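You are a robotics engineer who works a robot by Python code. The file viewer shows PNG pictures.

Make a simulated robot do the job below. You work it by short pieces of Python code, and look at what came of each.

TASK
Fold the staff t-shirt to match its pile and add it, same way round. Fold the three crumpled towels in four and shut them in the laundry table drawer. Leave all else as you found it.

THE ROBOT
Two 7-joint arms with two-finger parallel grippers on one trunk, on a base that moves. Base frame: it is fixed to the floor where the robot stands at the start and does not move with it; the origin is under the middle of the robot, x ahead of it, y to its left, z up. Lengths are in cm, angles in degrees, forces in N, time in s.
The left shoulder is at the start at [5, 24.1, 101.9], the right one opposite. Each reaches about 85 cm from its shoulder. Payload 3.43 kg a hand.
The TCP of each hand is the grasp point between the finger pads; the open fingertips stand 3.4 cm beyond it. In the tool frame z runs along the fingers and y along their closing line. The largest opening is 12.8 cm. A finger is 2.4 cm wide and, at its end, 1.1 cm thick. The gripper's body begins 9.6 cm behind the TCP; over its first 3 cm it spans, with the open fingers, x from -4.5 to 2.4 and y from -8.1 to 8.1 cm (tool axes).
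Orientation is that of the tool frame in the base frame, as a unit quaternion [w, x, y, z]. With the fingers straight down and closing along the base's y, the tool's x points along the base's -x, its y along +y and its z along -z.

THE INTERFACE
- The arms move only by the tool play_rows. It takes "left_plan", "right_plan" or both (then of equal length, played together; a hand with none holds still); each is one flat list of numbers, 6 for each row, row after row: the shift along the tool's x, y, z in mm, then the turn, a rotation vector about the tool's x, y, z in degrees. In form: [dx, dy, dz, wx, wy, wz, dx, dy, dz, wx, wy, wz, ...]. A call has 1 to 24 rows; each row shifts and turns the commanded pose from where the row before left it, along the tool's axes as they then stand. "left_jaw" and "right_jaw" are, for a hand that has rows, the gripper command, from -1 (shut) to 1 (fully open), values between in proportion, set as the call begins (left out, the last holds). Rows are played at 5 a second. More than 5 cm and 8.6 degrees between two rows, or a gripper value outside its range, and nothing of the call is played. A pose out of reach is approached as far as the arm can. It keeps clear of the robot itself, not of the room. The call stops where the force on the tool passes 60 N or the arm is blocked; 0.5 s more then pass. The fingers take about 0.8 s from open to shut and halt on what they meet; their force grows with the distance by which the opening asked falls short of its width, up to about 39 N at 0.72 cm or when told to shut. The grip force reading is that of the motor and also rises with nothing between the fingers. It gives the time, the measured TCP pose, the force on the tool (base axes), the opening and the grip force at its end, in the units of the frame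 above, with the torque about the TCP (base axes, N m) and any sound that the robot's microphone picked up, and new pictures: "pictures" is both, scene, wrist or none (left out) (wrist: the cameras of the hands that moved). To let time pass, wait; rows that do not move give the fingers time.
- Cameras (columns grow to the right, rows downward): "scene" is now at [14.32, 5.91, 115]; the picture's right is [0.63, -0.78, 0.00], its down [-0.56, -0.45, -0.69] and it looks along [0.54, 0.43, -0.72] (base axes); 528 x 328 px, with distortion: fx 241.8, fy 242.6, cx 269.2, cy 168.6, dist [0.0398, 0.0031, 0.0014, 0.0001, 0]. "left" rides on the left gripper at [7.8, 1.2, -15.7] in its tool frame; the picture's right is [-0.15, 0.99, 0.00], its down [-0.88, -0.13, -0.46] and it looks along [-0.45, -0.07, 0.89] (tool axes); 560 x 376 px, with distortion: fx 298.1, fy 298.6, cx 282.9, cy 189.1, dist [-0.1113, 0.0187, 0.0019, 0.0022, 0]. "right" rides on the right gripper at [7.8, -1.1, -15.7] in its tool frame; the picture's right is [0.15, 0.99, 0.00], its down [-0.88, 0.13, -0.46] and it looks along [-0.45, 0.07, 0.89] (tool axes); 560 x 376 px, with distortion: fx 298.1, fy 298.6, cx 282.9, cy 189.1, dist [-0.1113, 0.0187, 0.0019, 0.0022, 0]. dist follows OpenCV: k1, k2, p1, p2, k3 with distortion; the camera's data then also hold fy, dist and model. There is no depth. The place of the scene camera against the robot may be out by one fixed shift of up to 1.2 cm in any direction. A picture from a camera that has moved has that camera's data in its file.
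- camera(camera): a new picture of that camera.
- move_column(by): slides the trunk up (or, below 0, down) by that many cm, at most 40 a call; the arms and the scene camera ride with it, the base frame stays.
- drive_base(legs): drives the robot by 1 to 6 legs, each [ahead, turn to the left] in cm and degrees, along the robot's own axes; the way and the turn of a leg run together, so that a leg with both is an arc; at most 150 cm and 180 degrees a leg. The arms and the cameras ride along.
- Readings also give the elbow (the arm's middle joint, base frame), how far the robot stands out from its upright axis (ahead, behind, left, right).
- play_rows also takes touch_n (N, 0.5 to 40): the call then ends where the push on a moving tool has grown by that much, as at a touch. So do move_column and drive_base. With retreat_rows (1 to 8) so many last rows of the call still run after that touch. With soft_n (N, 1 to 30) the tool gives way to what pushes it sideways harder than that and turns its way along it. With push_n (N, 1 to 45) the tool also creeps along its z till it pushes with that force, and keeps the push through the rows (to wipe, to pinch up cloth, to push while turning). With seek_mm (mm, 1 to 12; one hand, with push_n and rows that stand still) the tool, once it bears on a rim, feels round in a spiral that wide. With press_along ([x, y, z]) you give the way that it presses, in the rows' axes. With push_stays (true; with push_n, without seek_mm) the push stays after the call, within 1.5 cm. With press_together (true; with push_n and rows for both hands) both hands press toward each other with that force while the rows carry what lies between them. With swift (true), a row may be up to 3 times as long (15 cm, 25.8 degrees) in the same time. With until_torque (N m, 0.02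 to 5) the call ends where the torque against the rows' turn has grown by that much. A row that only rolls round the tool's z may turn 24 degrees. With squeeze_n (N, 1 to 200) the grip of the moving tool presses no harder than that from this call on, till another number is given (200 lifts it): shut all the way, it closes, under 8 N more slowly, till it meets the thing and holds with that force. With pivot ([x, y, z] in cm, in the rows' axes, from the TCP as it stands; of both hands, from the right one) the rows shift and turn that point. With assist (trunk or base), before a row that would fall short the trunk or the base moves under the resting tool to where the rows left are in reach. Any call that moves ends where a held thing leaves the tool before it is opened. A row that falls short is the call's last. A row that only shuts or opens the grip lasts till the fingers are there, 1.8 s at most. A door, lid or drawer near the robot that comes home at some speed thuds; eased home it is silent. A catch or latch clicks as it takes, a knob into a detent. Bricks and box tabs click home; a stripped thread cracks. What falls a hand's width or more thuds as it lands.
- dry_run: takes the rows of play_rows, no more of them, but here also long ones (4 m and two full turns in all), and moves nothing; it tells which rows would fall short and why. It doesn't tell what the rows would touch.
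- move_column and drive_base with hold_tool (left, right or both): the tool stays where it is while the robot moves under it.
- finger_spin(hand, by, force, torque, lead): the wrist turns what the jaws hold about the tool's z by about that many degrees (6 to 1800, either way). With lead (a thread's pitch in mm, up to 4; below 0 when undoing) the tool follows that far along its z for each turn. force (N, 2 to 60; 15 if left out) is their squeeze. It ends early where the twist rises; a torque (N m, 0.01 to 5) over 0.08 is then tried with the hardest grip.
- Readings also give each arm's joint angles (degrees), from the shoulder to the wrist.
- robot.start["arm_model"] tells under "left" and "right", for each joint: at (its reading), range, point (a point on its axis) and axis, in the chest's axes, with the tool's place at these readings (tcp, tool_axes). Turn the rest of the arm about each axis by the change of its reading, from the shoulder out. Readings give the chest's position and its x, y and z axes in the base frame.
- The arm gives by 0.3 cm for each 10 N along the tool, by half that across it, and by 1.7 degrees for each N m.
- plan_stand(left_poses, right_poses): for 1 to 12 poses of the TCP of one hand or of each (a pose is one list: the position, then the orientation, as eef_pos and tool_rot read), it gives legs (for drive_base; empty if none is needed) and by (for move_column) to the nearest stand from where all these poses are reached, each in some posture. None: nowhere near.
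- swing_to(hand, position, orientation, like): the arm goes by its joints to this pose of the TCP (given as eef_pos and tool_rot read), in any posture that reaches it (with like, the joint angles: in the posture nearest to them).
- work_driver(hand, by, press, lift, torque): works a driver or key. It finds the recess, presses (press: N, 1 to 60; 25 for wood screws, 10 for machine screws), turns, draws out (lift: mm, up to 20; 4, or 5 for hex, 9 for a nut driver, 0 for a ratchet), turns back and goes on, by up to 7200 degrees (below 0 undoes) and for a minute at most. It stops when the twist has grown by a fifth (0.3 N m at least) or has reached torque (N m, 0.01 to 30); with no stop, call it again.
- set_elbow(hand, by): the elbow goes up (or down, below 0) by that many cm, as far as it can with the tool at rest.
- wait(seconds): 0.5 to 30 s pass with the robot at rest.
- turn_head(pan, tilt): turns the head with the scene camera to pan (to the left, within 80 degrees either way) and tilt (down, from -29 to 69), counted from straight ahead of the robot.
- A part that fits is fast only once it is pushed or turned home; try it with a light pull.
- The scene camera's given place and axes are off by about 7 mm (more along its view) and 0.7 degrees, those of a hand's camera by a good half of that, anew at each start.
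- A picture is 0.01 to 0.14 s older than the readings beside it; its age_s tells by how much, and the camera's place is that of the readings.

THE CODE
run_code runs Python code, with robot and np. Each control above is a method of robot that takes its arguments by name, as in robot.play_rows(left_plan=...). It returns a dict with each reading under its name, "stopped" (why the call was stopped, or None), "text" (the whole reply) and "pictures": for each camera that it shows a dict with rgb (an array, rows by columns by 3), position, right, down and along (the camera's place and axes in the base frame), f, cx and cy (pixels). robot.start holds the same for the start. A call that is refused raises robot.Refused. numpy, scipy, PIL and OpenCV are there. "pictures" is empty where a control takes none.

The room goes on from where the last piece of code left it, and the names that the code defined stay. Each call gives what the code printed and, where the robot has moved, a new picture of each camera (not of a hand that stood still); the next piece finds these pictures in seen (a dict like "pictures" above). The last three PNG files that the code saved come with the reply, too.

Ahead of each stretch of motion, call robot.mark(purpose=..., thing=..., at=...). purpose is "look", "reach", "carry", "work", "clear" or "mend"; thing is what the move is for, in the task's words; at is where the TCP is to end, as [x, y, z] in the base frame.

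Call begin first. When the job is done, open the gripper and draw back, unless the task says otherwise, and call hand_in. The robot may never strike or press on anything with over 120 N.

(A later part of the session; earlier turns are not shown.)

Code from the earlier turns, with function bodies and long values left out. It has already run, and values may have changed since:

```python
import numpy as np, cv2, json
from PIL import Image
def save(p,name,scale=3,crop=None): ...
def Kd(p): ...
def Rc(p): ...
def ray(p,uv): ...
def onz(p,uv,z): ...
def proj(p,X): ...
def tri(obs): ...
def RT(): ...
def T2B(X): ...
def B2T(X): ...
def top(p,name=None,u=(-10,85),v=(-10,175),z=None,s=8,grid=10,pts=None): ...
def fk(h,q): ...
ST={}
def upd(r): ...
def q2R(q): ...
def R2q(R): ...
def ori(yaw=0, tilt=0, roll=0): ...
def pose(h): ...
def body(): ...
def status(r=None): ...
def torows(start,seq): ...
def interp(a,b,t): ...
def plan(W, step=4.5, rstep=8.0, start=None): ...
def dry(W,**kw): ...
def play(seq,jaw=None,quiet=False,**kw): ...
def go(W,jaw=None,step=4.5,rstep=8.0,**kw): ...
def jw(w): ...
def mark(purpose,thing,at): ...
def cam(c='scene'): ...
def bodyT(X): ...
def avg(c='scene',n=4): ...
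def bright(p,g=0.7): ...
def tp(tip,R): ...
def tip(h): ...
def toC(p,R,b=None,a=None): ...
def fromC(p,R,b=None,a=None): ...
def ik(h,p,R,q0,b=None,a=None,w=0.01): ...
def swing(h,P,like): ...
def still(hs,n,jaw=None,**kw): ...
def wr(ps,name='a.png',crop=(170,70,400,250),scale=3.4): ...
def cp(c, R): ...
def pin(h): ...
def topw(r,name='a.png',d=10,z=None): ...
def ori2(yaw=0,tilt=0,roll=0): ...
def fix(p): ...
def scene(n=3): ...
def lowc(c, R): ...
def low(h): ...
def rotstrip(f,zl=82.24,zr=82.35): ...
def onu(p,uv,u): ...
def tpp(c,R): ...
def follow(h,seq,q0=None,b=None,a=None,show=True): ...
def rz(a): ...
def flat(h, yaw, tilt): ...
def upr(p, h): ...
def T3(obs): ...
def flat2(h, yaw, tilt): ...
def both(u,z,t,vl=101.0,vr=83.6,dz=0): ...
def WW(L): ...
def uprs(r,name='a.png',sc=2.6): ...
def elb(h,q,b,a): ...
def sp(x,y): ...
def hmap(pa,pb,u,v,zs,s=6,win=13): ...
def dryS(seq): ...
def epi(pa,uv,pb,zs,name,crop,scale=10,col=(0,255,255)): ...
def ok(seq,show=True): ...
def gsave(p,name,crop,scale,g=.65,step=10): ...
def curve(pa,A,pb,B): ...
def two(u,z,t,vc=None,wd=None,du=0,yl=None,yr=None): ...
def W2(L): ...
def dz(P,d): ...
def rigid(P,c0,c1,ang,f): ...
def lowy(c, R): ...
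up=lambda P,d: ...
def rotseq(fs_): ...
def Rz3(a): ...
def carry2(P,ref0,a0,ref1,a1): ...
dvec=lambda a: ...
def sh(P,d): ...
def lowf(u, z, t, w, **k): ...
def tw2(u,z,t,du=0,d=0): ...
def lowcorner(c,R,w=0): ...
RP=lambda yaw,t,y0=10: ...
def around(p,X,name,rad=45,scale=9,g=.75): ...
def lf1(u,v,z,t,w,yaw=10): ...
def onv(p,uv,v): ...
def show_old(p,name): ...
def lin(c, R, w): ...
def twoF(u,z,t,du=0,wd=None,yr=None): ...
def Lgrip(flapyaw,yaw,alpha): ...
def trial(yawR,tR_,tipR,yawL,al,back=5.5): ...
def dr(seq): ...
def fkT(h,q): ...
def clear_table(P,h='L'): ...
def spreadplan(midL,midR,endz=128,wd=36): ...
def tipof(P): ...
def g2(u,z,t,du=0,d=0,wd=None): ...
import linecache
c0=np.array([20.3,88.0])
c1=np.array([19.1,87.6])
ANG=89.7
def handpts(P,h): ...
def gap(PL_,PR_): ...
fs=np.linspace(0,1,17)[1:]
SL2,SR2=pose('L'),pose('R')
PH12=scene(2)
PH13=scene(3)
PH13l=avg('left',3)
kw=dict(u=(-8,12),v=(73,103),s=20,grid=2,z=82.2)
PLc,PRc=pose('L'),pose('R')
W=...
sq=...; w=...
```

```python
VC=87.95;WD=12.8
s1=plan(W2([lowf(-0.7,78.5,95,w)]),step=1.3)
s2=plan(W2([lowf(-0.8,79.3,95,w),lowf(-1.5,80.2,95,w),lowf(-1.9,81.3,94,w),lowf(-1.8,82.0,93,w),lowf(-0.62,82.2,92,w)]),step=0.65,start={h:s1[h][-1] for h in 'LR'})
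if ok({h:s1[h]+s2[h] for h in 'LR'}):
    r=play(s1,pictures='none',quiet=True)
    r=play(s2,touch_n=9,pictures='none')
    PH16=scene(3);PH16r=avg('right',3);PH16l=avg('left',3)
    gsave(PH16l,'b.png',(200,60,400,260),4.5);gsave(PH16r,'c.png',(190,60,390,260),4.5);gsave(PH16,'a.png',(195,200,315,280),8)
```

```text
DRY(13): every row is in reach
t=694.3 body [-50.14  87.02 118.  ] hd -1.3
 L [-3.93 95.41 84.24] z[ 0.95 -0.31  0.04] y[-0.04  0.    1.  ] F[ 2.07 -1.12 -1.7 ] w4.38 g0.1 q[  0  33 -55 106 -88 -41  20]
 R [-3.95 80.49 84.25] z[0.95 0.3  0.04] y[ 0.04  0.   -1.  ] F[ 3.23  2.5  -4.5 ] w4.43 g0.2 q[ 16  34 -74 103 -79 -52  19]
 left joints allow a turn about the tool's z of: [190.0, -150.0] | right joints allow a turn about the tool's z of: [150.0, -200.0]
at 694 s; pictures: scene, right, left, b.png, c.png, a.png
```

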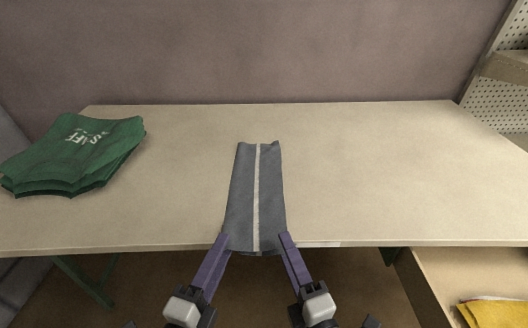

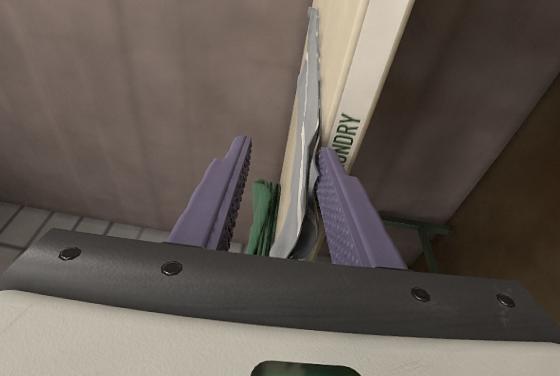

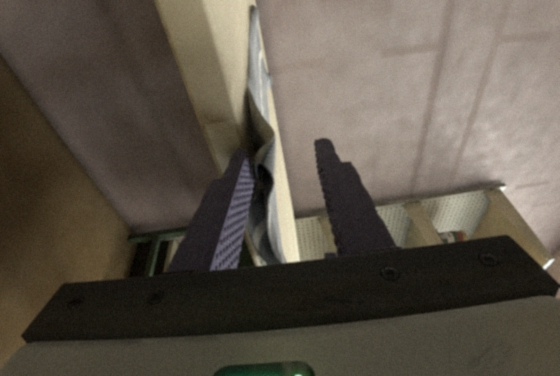

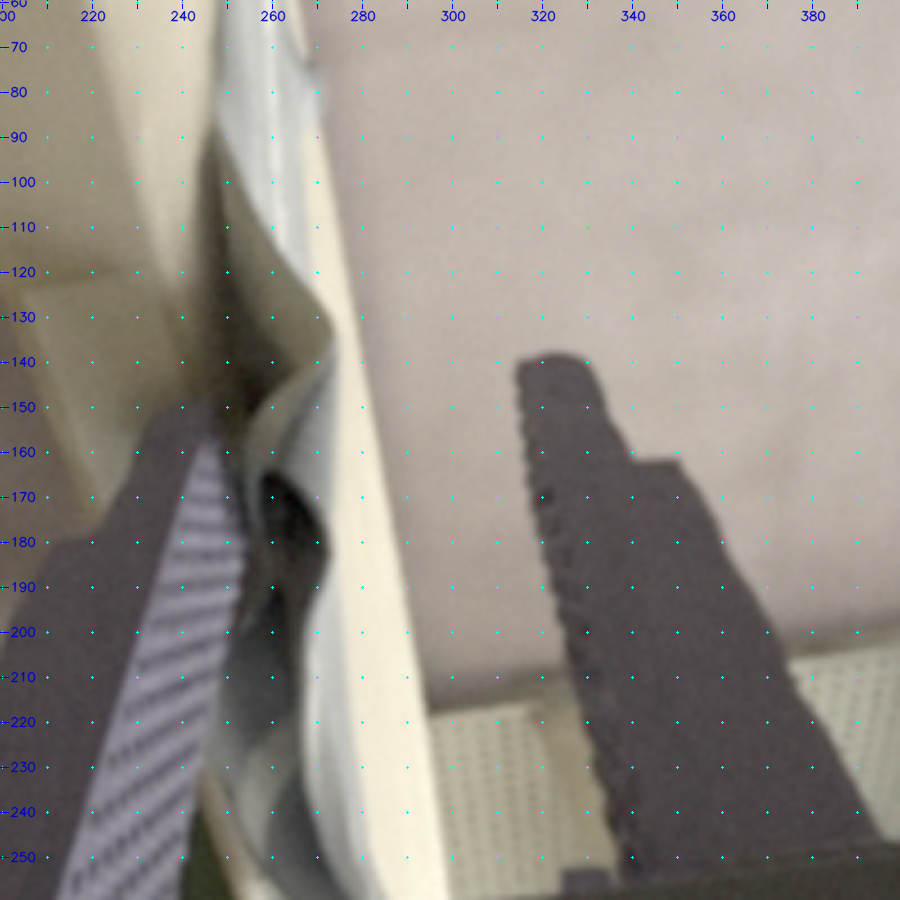

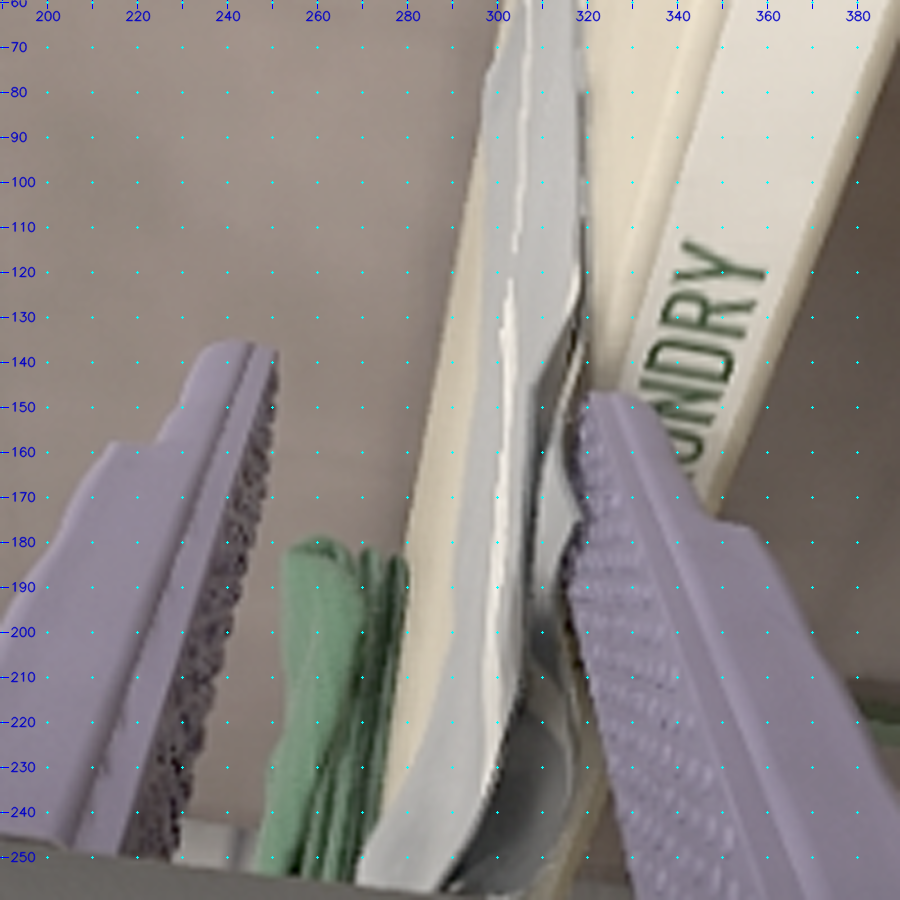

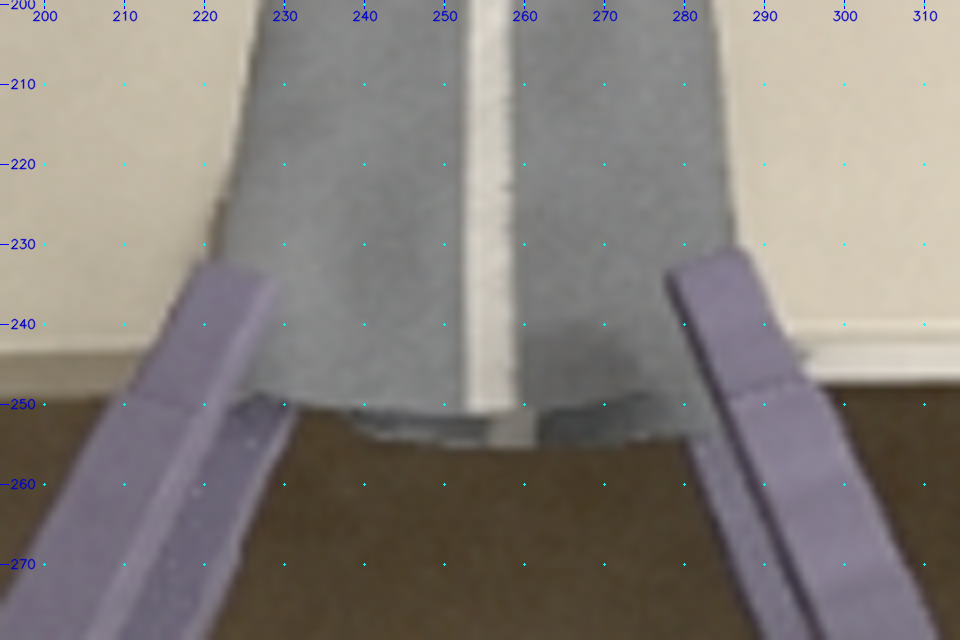

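```python
mark('work','second fold of grey towel',[15,95,87])
n=12
sq={h:[sh(pose(h),[0,0,-1.6*min(1,max(0,(i-1)/9))]) for i in range(1,n+1)] for h in 'LR'}
r=play(sq,jaw={'L':-1,'R':-1},squeeze_n=16,pictures='none')
if min(ST['left_grip_force'],ST['right_grip_force'])<8: r=still('LR',2,jaw=-1,pictures='none')
PH17=scene(3);PH17r=avg('right',3);PH17l=avg('left',3)
gsave(PH17l,'b.png',(200,60,400,260),4.5);gsave(PH17r,'c.png',(190,60,390,260),4.5);gsave(PH17,'a.png',(195,200,315,280),8)
```

```text
t=699.5 body [-50.14  87.02 118.04] hd -1.3
 L [-4.   95.5  82.64] z[ 0.95 -0.31  0.04] y[-0.04  0.    1.  ] F[ 3.85 -1.43  1.1 ] w0.28 g13.1 q[  1  33 -56 102 -91 -42  24]
 R [-3.98 80.47 82.65] z[0.95 0.3  0.03] y[ 0.03  0.   -1.  ] F[ 1.98  4.32 -5.8 ] w0.28 g16.7 q[ 16  33 -74 100 -81 -52  22]
 left joints allow a turn about the tool's z of: [230.0, -140.0] | right joints allow a turn about the tool's z of: [150.0, -200.0]
at 699 s; pictures: scene, right, left, b.png, c.png, a.png
```

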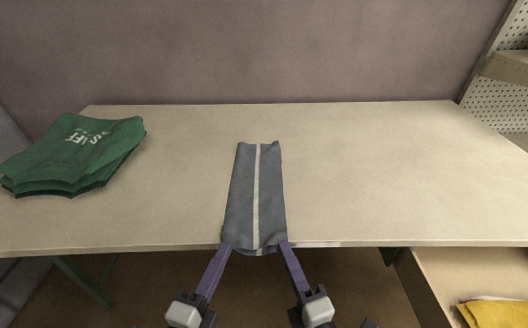

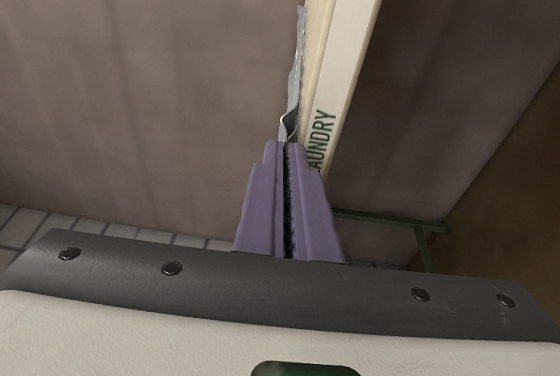

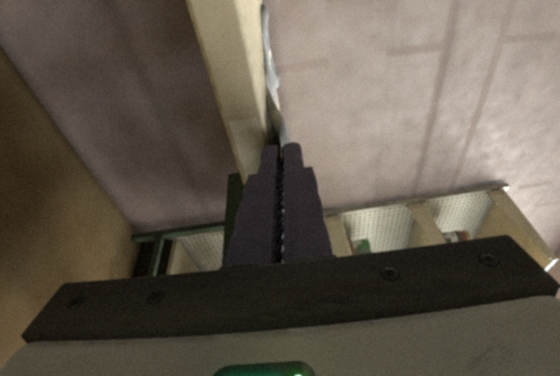

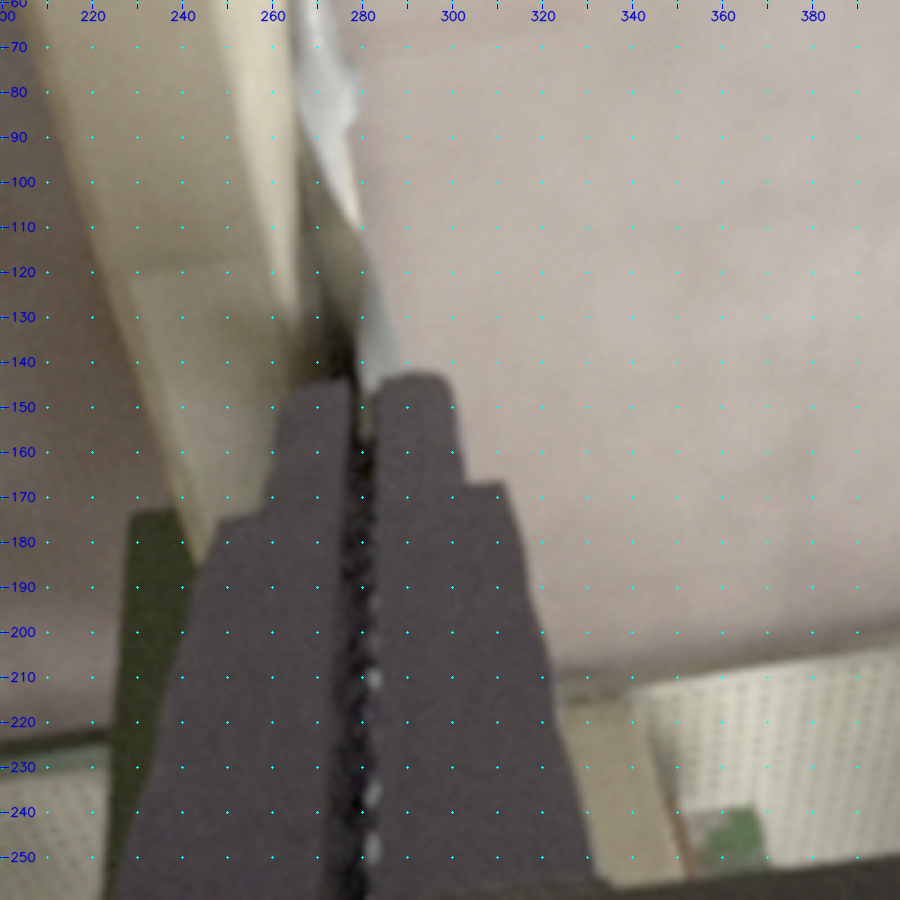

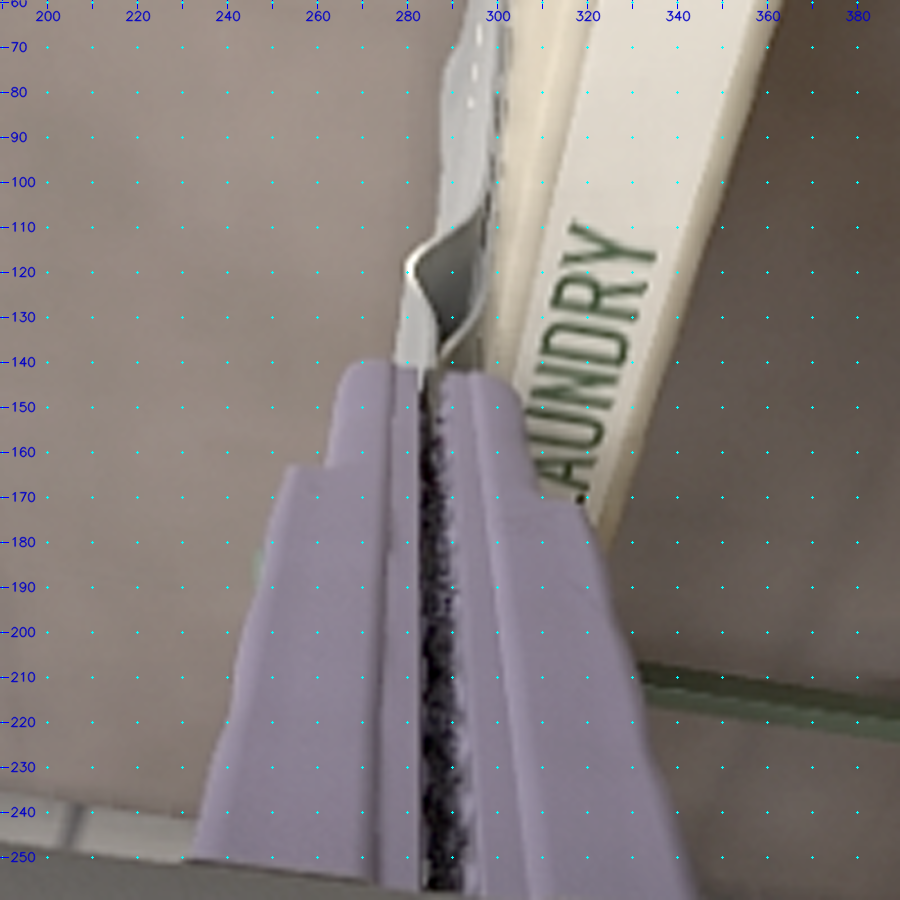

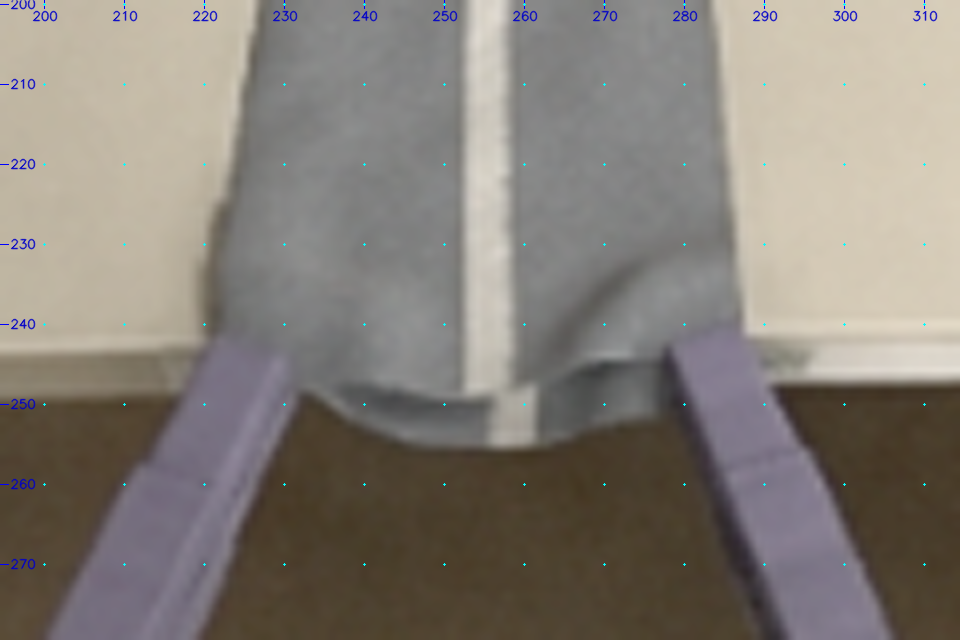

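```python
WD=13.0;VC=88.0
found=None
for yl,yr in ((-20,20),(-26,20),(-32,20),(-32,28)):
    YL_=yl;YR_=yr
    LL=[tw2(-.7,85.5,86),tw2(-1,92,74),tw2(-4,101,54),tw2(-6.3,110,44)]
    sq=plan(W2(LL),step=2.5);t=dr(sq);print(yl,yr,t[:140])
    if 'short' not in t: found=sq;break
if found:
    r=play(found,jaw={'L':-1,'R':-1},squeeze_n=200,pictures='none')
    PH18=scene(3);PH18r=avg('right',3);PH18l=avg('left',3)
    kw=dict(u=(-8,30),v=(73,103),s=14,grid=5,z=82.3)
    Image.fromarray(np.hstack([top(bright(p,.7),None,**kw) for p in (PH18l,PH18,PH18r)])).save('b.png')
    Image.fromarray(np.hstack([bright(PH18l,.7)['rgb'],bright(PH18r,.7)['rgb']])).save('c.png')
```

```text
-20 20 left hand would fall short: row 8, 9, 10, 11, 12, 13, 14 (row 8: joint 4 at its end (1 is at the shoulder); short by 0.4 cm and 1.0 degrees;
-26 20 left hand would fall short: row 9, 10, 11, 12, 13, 14 (row 9: joint 4 at its end (1 is at the shoulder); short by 1.8 cm and 3.0 degrees; an
-32 20 left hand would fall short: row 10, 11, 12 (row 10: joint 4 at its end (1 is at the shoulder); short by 1.1 cm and 2.0 degrees; another post
-32 28 left hand would fall short: row 10, 11, 12 (row 10: joint 4 at its end (1 is at the shoulder); short by 1.1 cm and 2.0 degrees; another post
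at 699 s; pictures: scene
```

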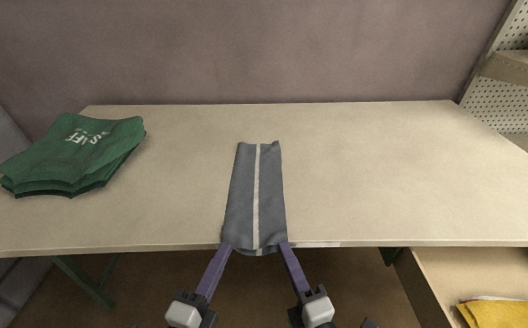

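```python
found=None
for yl,yr,LLs in [(-26,22,[(-.5,85.5,84),(0,92,64),(-2,101,44),(-6,109.6,32)]),(-32,24,[(-.5,85.5,84),(0,92,64),(-2,101,44),(-6,109.6,32)]),(-32,24,[(0,85.5,84),(1.5,92,62),(0,101,40),(-5,110,28)]),(-38,26,[(-.7,85.5,86),(-1,92,70),(-3,101,48),(-6,109.6,36)])]:
    YL_=yl;YR_=yr
    LL=[tw2(*a) for a in LLs]
    sq=plan(W2(LL),step=2.5);t=dr(sq);print(yl,yr,t[:140])
    if 'short' not in t: found=sq;break
if found:
    r=play(found,jaw={'L':-1,'R':-1},squeeze_n=200,pictures='none')
    PH18=scene(3);PH18r=avg('right',3);PH18l=avg('left',3)
    kw=dict(u=(-8,30),v=(73,103),s=14,grid=5,z=82.3)
    Image.fromarray(np.hstack([top(bright(p,.7),None,**kw) for p in (PH18l,PH18,PH18r)])).save('b.png')
    Image.fromarray(np.hstack([bright(PH18l,.7)['rgb'],bright(PH18r,.7)['rgb']])).save('c.png')
```

```text
-26 22 every row is in reach
t=702.8 body [-50.14  87.02 117.93] hd -1.3
 L [ -7.55  95.89 112.2 ] z[ 0.48 -0.43 -0.76] y[ 0.85 -0.    0.53] F[ 3.08 -0.16 -2.4 ] w0.28 g13.2 q[ 74  42 -43 131  77 -95 -18]
 R [ -7.79  80.33 112.27] z[ 0.49  0.37 -0.79] y[-0.85 -0.   -0.53] F[ 2.02  2.64 -2.5 ] w0.23 g38.9 q[  78   32  -48  128   73 -100  -14]
 left joints allow a turn about the tool's z of: [150.0, -190.0] | right joints allow a turn about the tool's z of: [190.0, -160.0]
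at 704 s; pictures: scene, right, left, b.png, c.png
```

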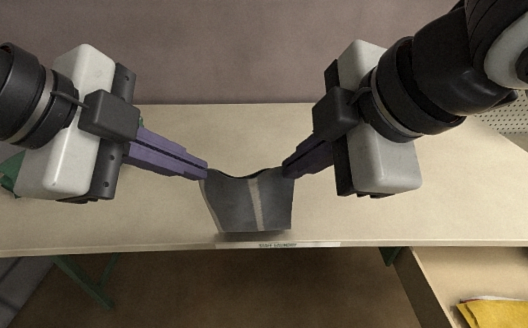

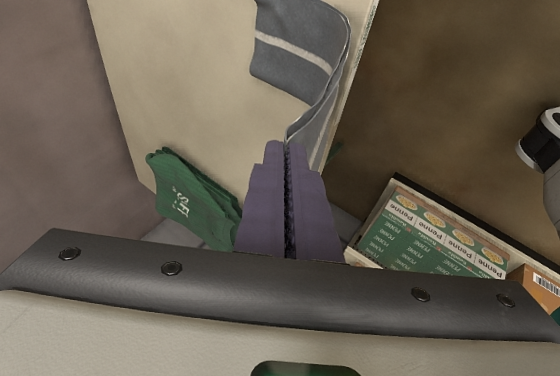

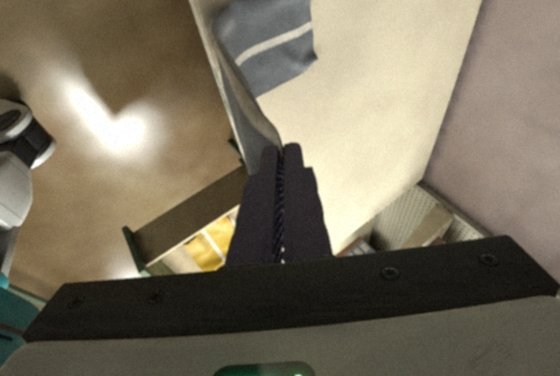

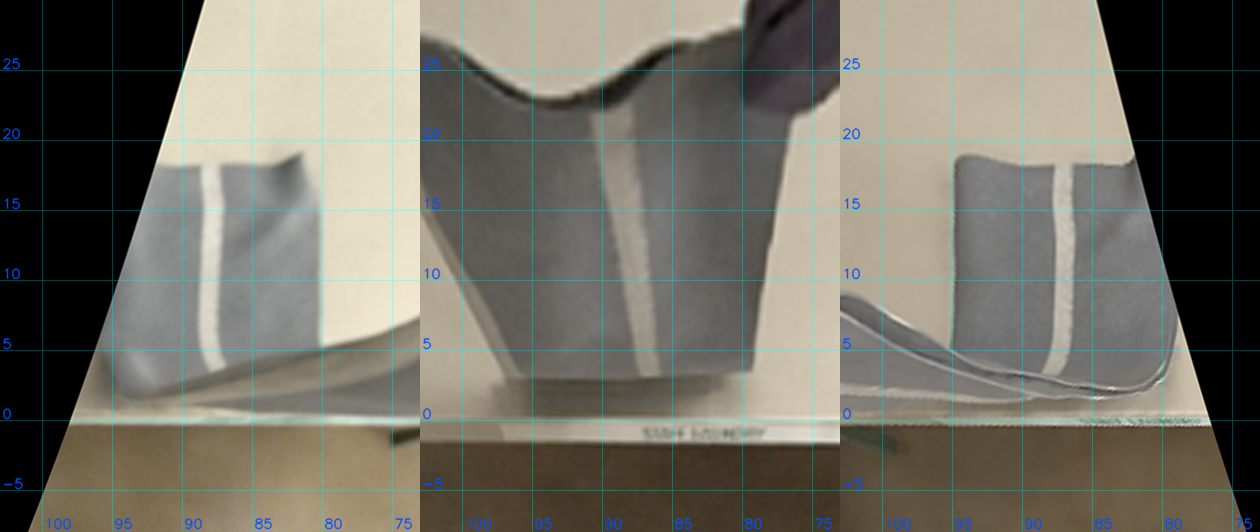

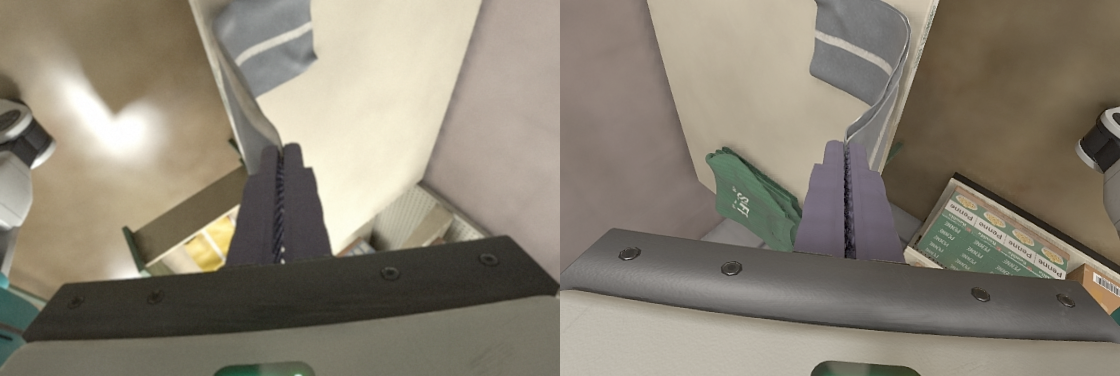

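```python
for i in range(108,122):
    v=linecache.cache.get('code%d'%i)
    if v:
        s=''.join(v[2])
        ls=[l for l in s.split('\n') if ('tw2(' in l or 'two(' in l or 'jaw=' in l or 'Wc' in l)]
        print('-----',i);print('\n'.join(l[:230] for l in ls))
YL_=-24;YR_=22
for t_end in (14,8,2):
    LF=[tw2(-4.5,104.5,30),tw2(-1,99.5,26),tw2(5.5,94,20),tw2(11.5,88.5,t_end+4),tw2(15.3,85.0,t_end)]
    sq=plan(W2(LF),step=2.2);print(t_end,dr(sq)[:200],round(min(gap(a,b) for a,b in zip(sq['L'],sq['R'])),1))
```

```text
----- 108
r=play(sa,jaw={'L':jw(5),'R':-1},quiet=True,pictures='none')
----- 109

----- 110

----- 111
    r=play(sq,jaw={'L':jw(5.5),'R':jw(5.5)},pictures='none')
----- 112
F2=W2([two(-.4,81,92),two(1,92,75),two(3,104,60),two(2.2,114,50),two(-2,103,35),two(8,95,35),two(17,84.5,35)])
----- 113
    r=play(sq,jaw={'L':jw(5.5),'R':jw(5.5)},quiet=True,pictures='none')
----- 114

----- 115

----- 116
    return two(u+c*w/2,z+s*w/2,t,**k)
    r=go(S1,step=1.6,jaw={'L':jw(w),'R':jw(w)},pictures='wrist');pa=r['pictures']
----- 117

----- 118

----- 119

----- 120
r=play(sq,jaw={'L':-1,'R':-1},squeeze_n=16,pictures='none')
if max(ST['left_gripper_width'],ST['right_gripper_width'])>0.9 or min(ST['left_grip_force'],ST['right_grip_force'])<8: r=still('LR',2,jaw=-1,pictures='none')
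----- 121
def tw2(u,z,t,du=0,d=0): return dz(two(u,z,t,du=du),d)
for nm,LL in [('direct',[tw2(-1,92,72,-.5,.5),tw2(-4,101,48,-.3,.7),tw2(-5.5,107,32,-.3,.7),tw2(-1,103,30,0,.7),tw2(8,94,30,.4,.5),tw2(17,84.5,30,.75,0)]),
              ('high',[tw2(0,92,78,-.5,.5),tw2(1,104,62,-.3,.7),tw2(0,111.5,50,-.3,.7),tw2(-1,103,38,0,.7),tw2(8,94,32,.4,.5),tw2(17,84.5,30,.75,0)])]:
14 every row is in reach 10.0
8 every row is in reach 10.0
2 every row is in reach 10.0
at 704 s; pictures: scene
```

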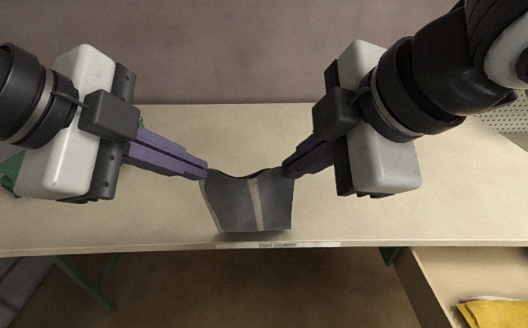

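```python
YL_=-24;YR_=22;VC=87.9;WD=13.3
LF=[tw2(-3.5,105.5,30),tw2(0.7,101,26),tw2(7,95.3,20),tw2(12.2,88.6,10)]
sq=plan(W2(LF),step=2.2)
if ok(sq):
    r=play(sq,pictures='none')
    PH19=scene(3);PH19r=avg('right',3);PH19l=avg('left',3)
    kw=dict(u=(-8,26),v=(73,103),s=14,grid=5,z=82.3)
    Image.fromarray(np.hstack([top(bright(p,.7),None,**kw) for p in (PH19l,PH19,PH19r)])).save('b.png')
    Image.fromarray(np.hstack([bright(PH19l,.7)['rgb'],bright(PH19r,.7)['rgb']])).save('c.png')
```

```text
DRY(14): every row is in reach
t=706.9 body [-50.15  87.03 117.93] hd -1.3
 L [11.63 95.86 91.59] z[ 0.15 -0.41 -0.9 ] y[ 0.99 -0.    0.17] F[-1.13 -0.3  -0.4 ] w0.28 g13.6 q[ 66  23 -55  67  74 -81 -56]
 R [11.69 80.06 91.68] z[ 0.16  0.38 -0.91] y[-0.98 -0.   -0.17] F[ 2.11  1.89 -0.8 ] w0.22 g38.9 q[ 69  16 -58  62  72 -81 -56]
 left joints allow a turn about the tool's z of: [110.0, -260.0] | right joints allow a turn about the tool's z of: [250.0, -110.0]
at 707 s; pictures: scene, right, left, b.png, c.png
```

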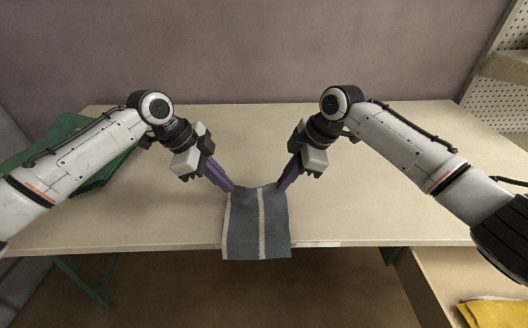

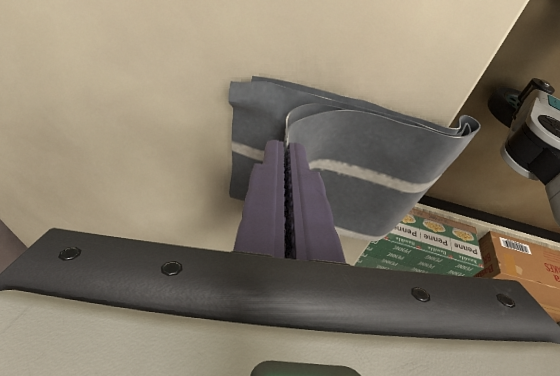

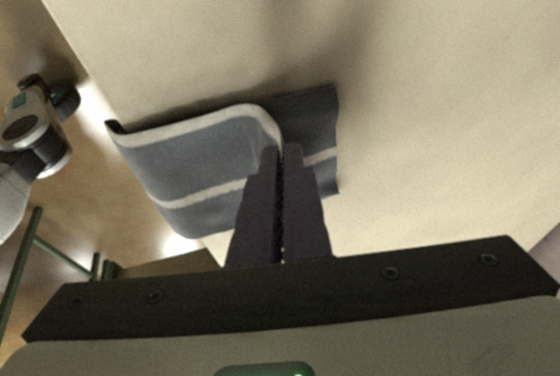

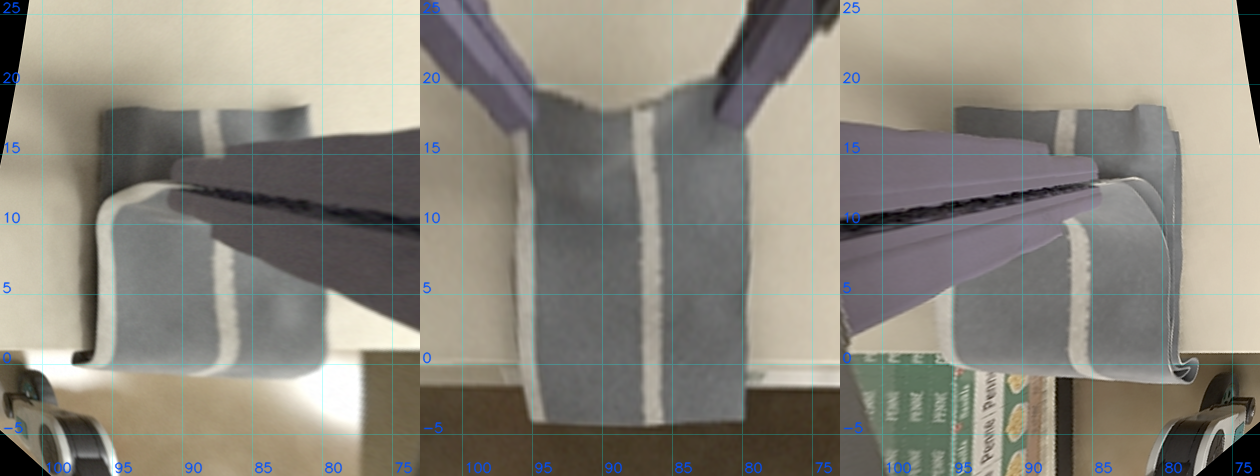

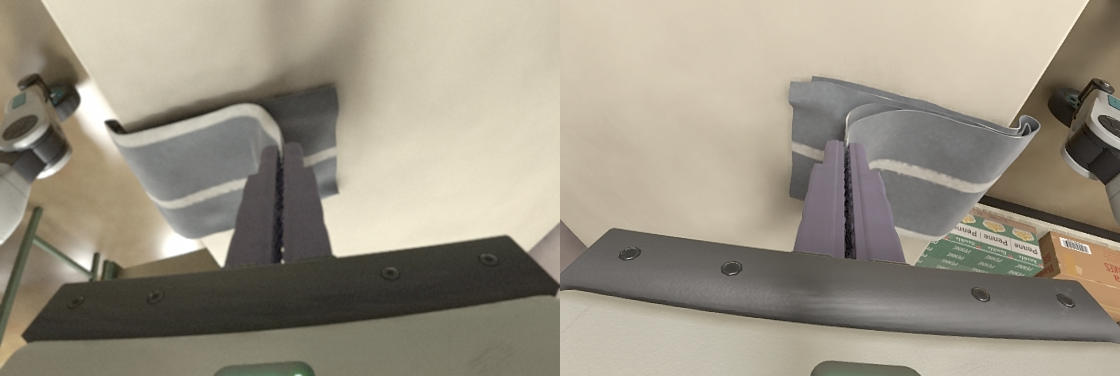

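```python
sq=plan(W2([tw2(13.7,86.6,7),tw2(14.8,84.8,4)]),step=1.2)
E=sq['L'][-1],sq['R'][-1]
Wc={h:[(P[0]+[1.2,0.7*s,1.6],P[1]),(P[0]+[1.8,2.0*s,4],P[1]),(P[0]+[0.5,5*s,8],P[1])] for h,s,P in (('L',1,E[0]),('R',-1,E[1]))}
s2=plan(Wc,step=[1.1,1.6,2.8],start={'L':E[0],'R':E[1]})
if ok({h:sq[h]+s2[h] for h in 'LR'}):
    r=play(sq,pictures='none',quiet=True)
    mark('clear','grey towel',Wc['L'][-1][0])
    r=still('LR',3,jaw=jw(2.2),squeeze_n=200,pictures='none')
    r=go(Wc,step=[1.1,1.6,2.8],pictures='none')
    PH20=scene(3);PH20r=avg('right',3);PH20l=avg('left',3)
    kw=dict(u=(-8,26),v=(73,103),s=14,grid=5,z=82.6)
    Image.fromarray(np.hstack([top(bright(p,.7),None,**kw) for p in (PH20l,PH20,PH20r)])).save('b.png')
    gsave(PH20,'a.png',(205,165,310,275),8,g=.6)
```

```text
DRY(11): every row is in reach
t=709.7 body [-50.14  87.02 117.93] hd -1.3
 L [14.52 95.98 87.83] z[ 0.07 -0.41 -0.91] y[1.   0.   0.08] F[ 1.33 -1.53 -0.9 ] w2.17 g0.1 q[ 70  14 -56  44  76 -81 -68]
 R [14.57 79.93 87.9 ] z[ 0.06  0.38 -0.92] y[-1.    0.   -0.06] F[ 0.9  1.3 -0.2] w2.22 g0.1 q[ 74   4 -57  31  74 -80 -72]
 left joints allow a turn about the tool's z of: [100.0, -240.0] | right joints allow a turn about the tool's z of: [240.0, -100.0]
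t=711.5 body [-50.14  87.02 117.93] hd -1.3
 L [ 15.1  100.94  95.89] z[ 0.06 -0.41 -0.91] y[1.   0.   0.07] F[ 1.8   0.83 -0.7 ] w2.17 g0.0 q[ 76  18 -52  44  78 -90 -69]
 R [14.99 74.97 95.96] z[ 0.07  0.38 -0.92] y[-1.   -0.   -0.07] F[ 2.48  2.09 -0.3 ] w2.22 g0.1 q[ 79  10 -54  38  75 -90 -70]
 left joints allow a turn about the tool's z of: [100.0, -240.0] | right joints allow a turn about the tool's z of: [240.0, -100.0]
at 712 s; pictures: scene, right, left, b.png, a.png
```

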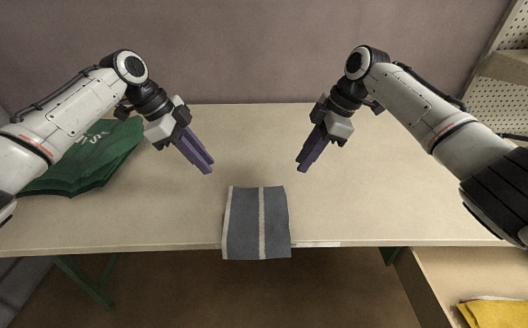

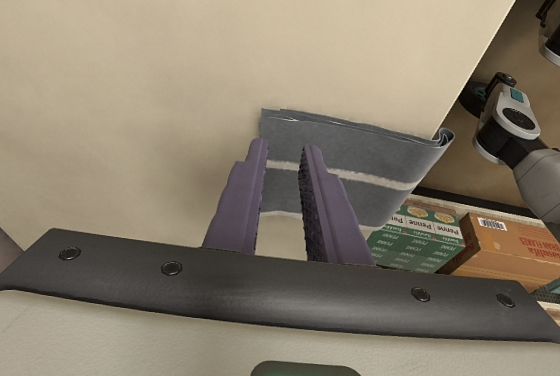

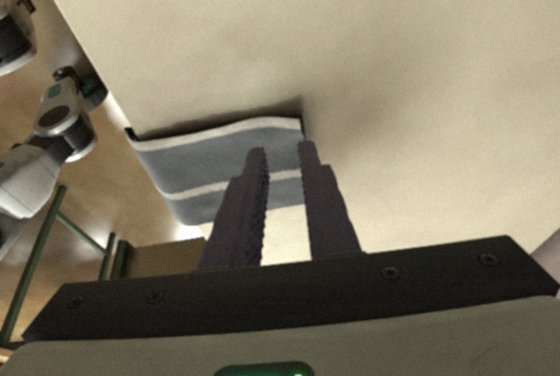

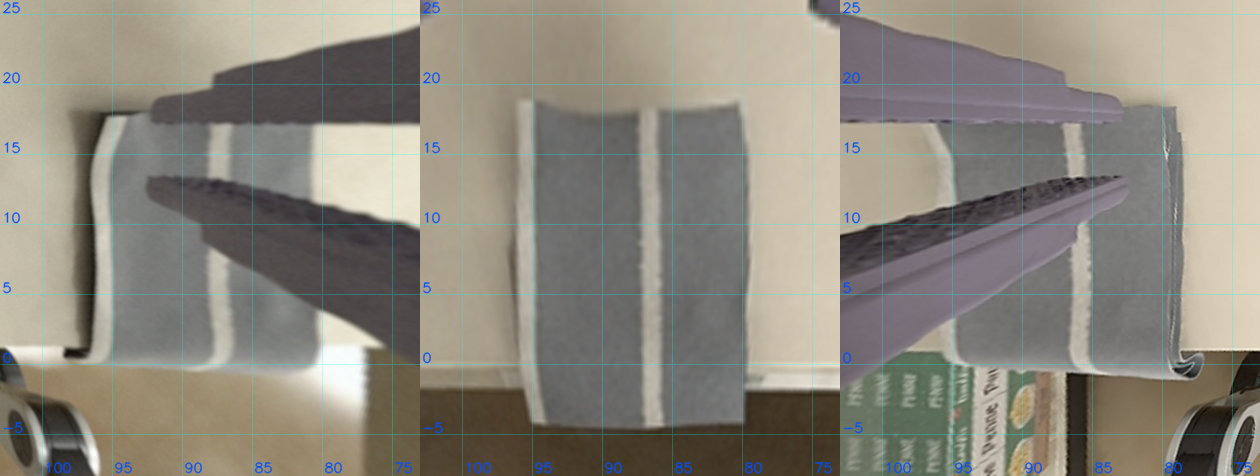

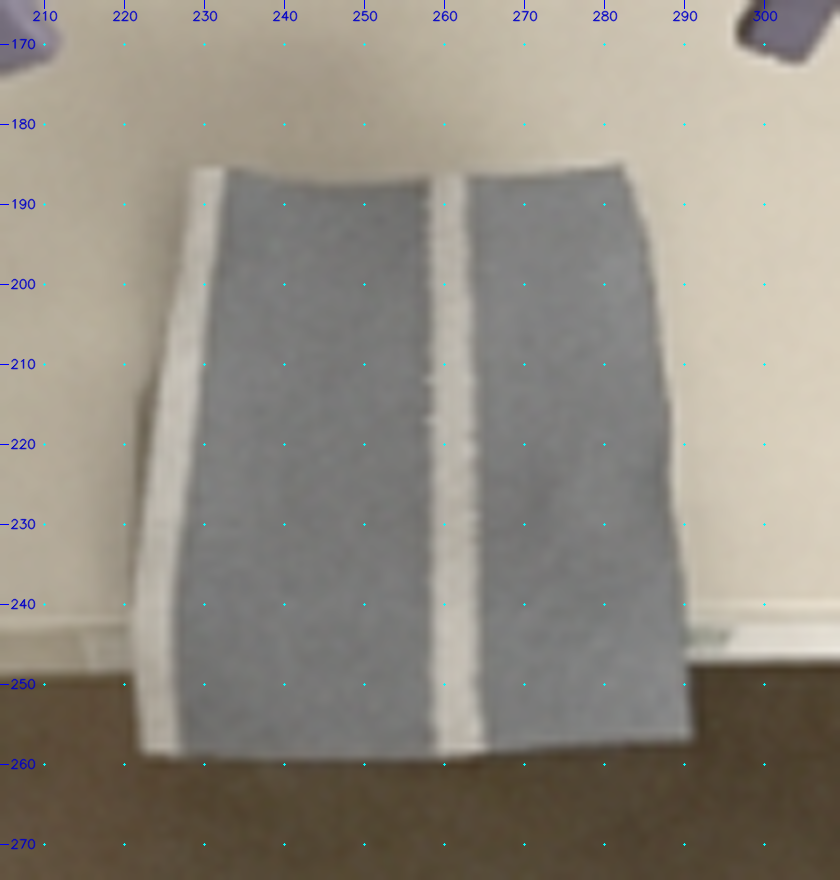

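```python
gsave(PH20r,'b.png',(410,105,480,175),12,g=.7,step=5);gsave(PH20l,'c.png',(105,105,175,175),12,g=.6,step=5)
```

```text
at 712 s; pictures: b.png, c.png
```

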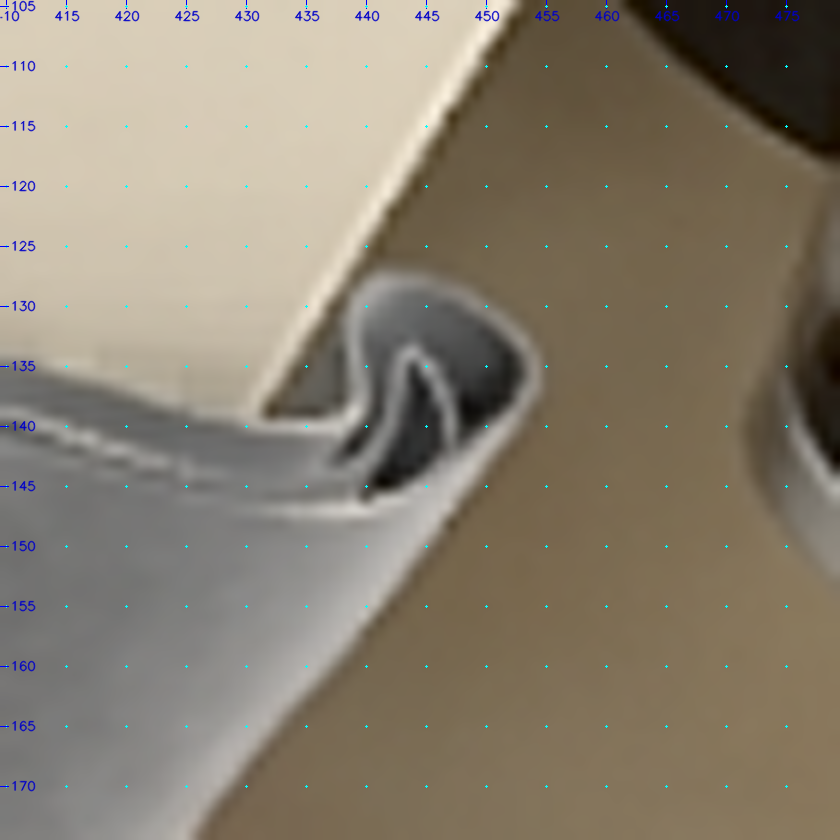

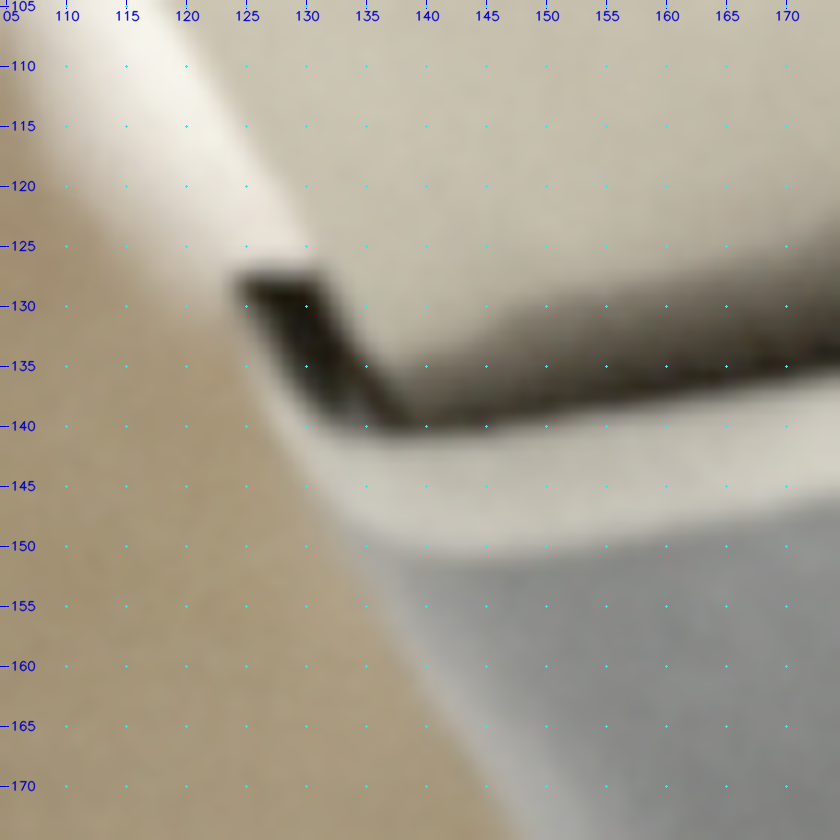

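```python
XR,e=T3([(PH20,(291,256.5)),(PH20r,(454,136))]);print(XR,e)
XL,e=T3([(PH20,(222,258.5)),(PH20l,(124,127.5))]);print(XL,e)
print(onv(PH20r,[(454,136),(443,127),(439,131),(439,139),(444,133.5),(440,147),(431,139.5)],XR[1]))
print(onv(PH20l,[(124,127.5),(131,127),(138,140)],XL[1]))
```

```text
[-2.7  79.46 80.  ] [0.12, 0.12]
[-1.92 95.88 78.65] [0.03, 0.03]
[[-2.86 79.46 79.81]
 [-1.88 79.46 78.5 ]
 [-1.13 79.46 79.5 ]
 [-0.75 79.46 81.04]
 [-1.66 79.46 79.77]
 [-0.51 79.46 82.45]
 [ 0.28 79.46 81.46]]
[[-1.95 95.88 78.61]
 [-1.03 95.88 78.83]
 [ 0.42 95.88 81.53]]
at 712 s; pictures: none, as the robot has not moved
```

```python
w=5.8
Wp=[tp([4,79.5,93],flat2('R',16,40)),tp([-4.5,84.5,88],flat2('R',12,72)),lf1(-6,86.9,77.6,92,w)]
seq=plan({'R':Wp},step=3.5)
s2=plan({'R':[lf1(-0.75,87.8,77.6,93,w)]},step=1.5,start={'R':Wp[-1]})
def lowz(P,w):
    p,R=P;c=p+3.4*R[:,2]+np.sign(-R[2,1])*R[:,1]*(w/2+1.1);return c.round(1).tolist()
print([lowz(P,w) for P in seq['R']])
if ok({'R':seq['R']+s2['R']}):
    mark('reach','grey towel, folded: its crease',s2['R'][-1][0])
    r=play(seq,jaw={'R':jw(w)},squeeze_n=200,pictures='none')
    PH21r=avg('right');gsave(PH21r,'b.png',(170,0,400,260),3.6,g=.8)
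```

```text
[[9.1, 76.9, 92.0], [7.0, 77.6, 91.5], [4.9, 78.2, 91.1], [2.9, 78.9, 90.7], [0.9, 79.5, 90.4], [-0.4, 80.5, 89.1], [-1.7, 81.5, 87.7], [-3.0, 82.5, 86.5], [-4.4, 83.5, 85.3], [-5.7, 84.5, 84.2], [-5.8, 85.3, 81.6], [-5.8, 86.1, 79.0], [-6.0, 86.9, 76.5]]
DRY(17): every row is in reach
t=714.7 body [-50.14  87.02 118.01] hd -1.3
 L [ 15.1  100.93  95.92] z[ 0.06 -0.41 -0.91] y[1.   0.   0.07] F[ 1.85 -0.43 -0.6 ] w2.17 g0.1 q[ 76  18 -52  44  78 -90 -69]
 R [-9.41 86.33 80.32] z[0.98 0.18 0.04] y[ 0.04 -0.   -1.  ] F[ 2.37  4.21 -5.1 ] w5.82 g0.0 q[ 25  19 -99  92 -72 -81  19]
 right joints allow a turn about the tool's z of: [150.0, -210.0]
at 715 s; pictures: scene, right, b.png
```

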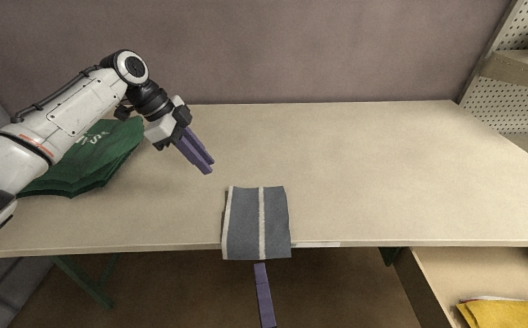

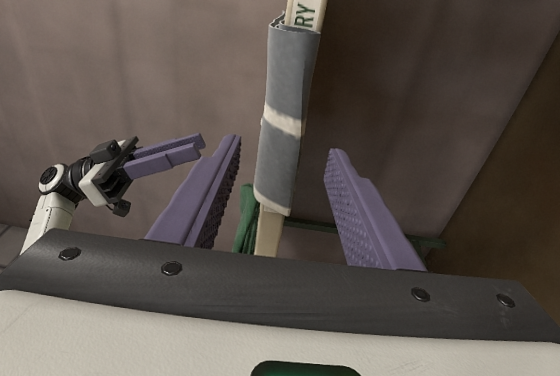

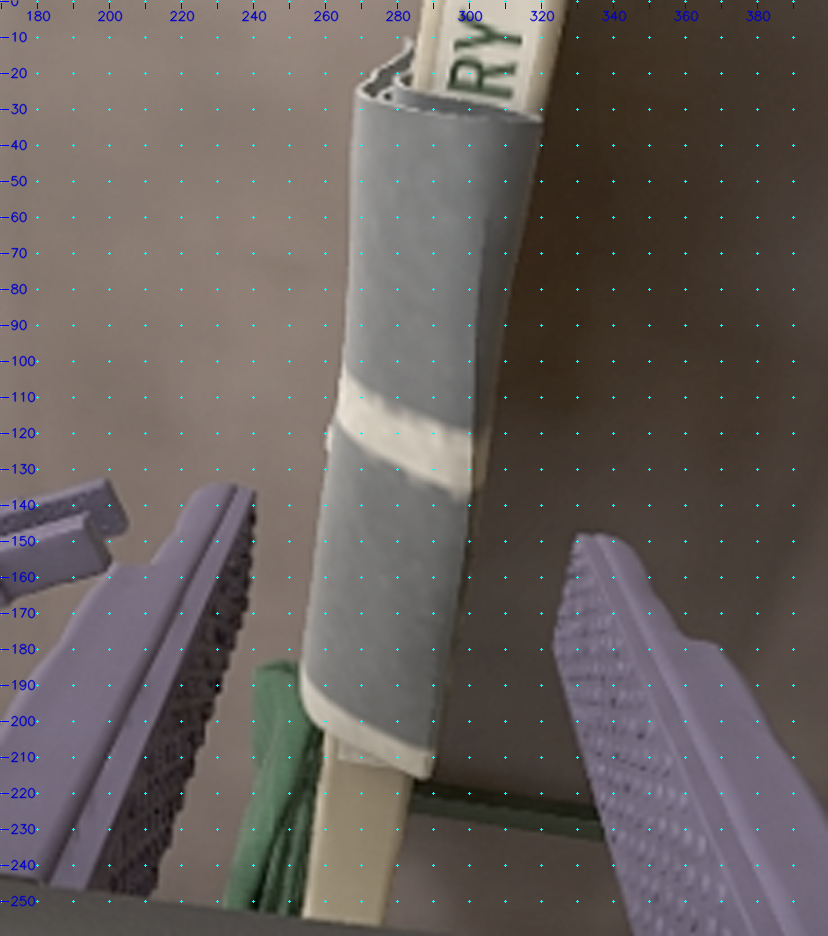

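```python
s1=plan({'R':[lf1(-0.8,87.8,77.7,93,w)]},step=1.6)
s2=plan({'R':[lf1(-0.85,87.8,78.6,93,w),lf1(-1.4,87.8,79.6,93,w),lf1(-1.6,87.8,80.8,92,w),lf1(-0.85,87.8,81.8,91,w)]},step=0.7,start={'R':s1['R'][-1]})
if ok({'R':s1['R']+s2['R']}):
    r=play(s1,pictures='none',quiet=True)
    r=play(s2,touch_n=10,pictures='none')
    PH22=scene(3);PH22r=avg('right');PH22l=avg('left');around(PH22,(-2,88,82),'a.png',rad=60,scale=8,g=.6);gsave(PH22r,'b.png',(170,0,400,260),3.6,g=.8);gsave(PH22l,'c.png',(70,100,210,230),7,g=.7)
```

```text
DRY(12): every row is in reach
t=718.3 body [-50.14  87.02 118.08] hd -1.3
 L [ 15.11 100.93  95.9 ] z[ 0.06 -0.41 -0.91] y[1.   0.   0.07] F[ 2.11 -0.61 -0.9 ] w2.17 g0.0 q[ 76  18 -52  44  78 -90 -69]
 R [-4.3  87.15 84.66] z[0.98 0.18 0.01] y[ 0.01  0.   -1.  ] F[ 2.64  2.98 -6.4 ] w5.82 g0.0 q[ 32  19 -95  98 -63 -77  13]
 right joints allow a turn about the tool's z of: [160.0, -220.0]
at 718 s; pictures: scene, right, a.png, b.png, c.png
```

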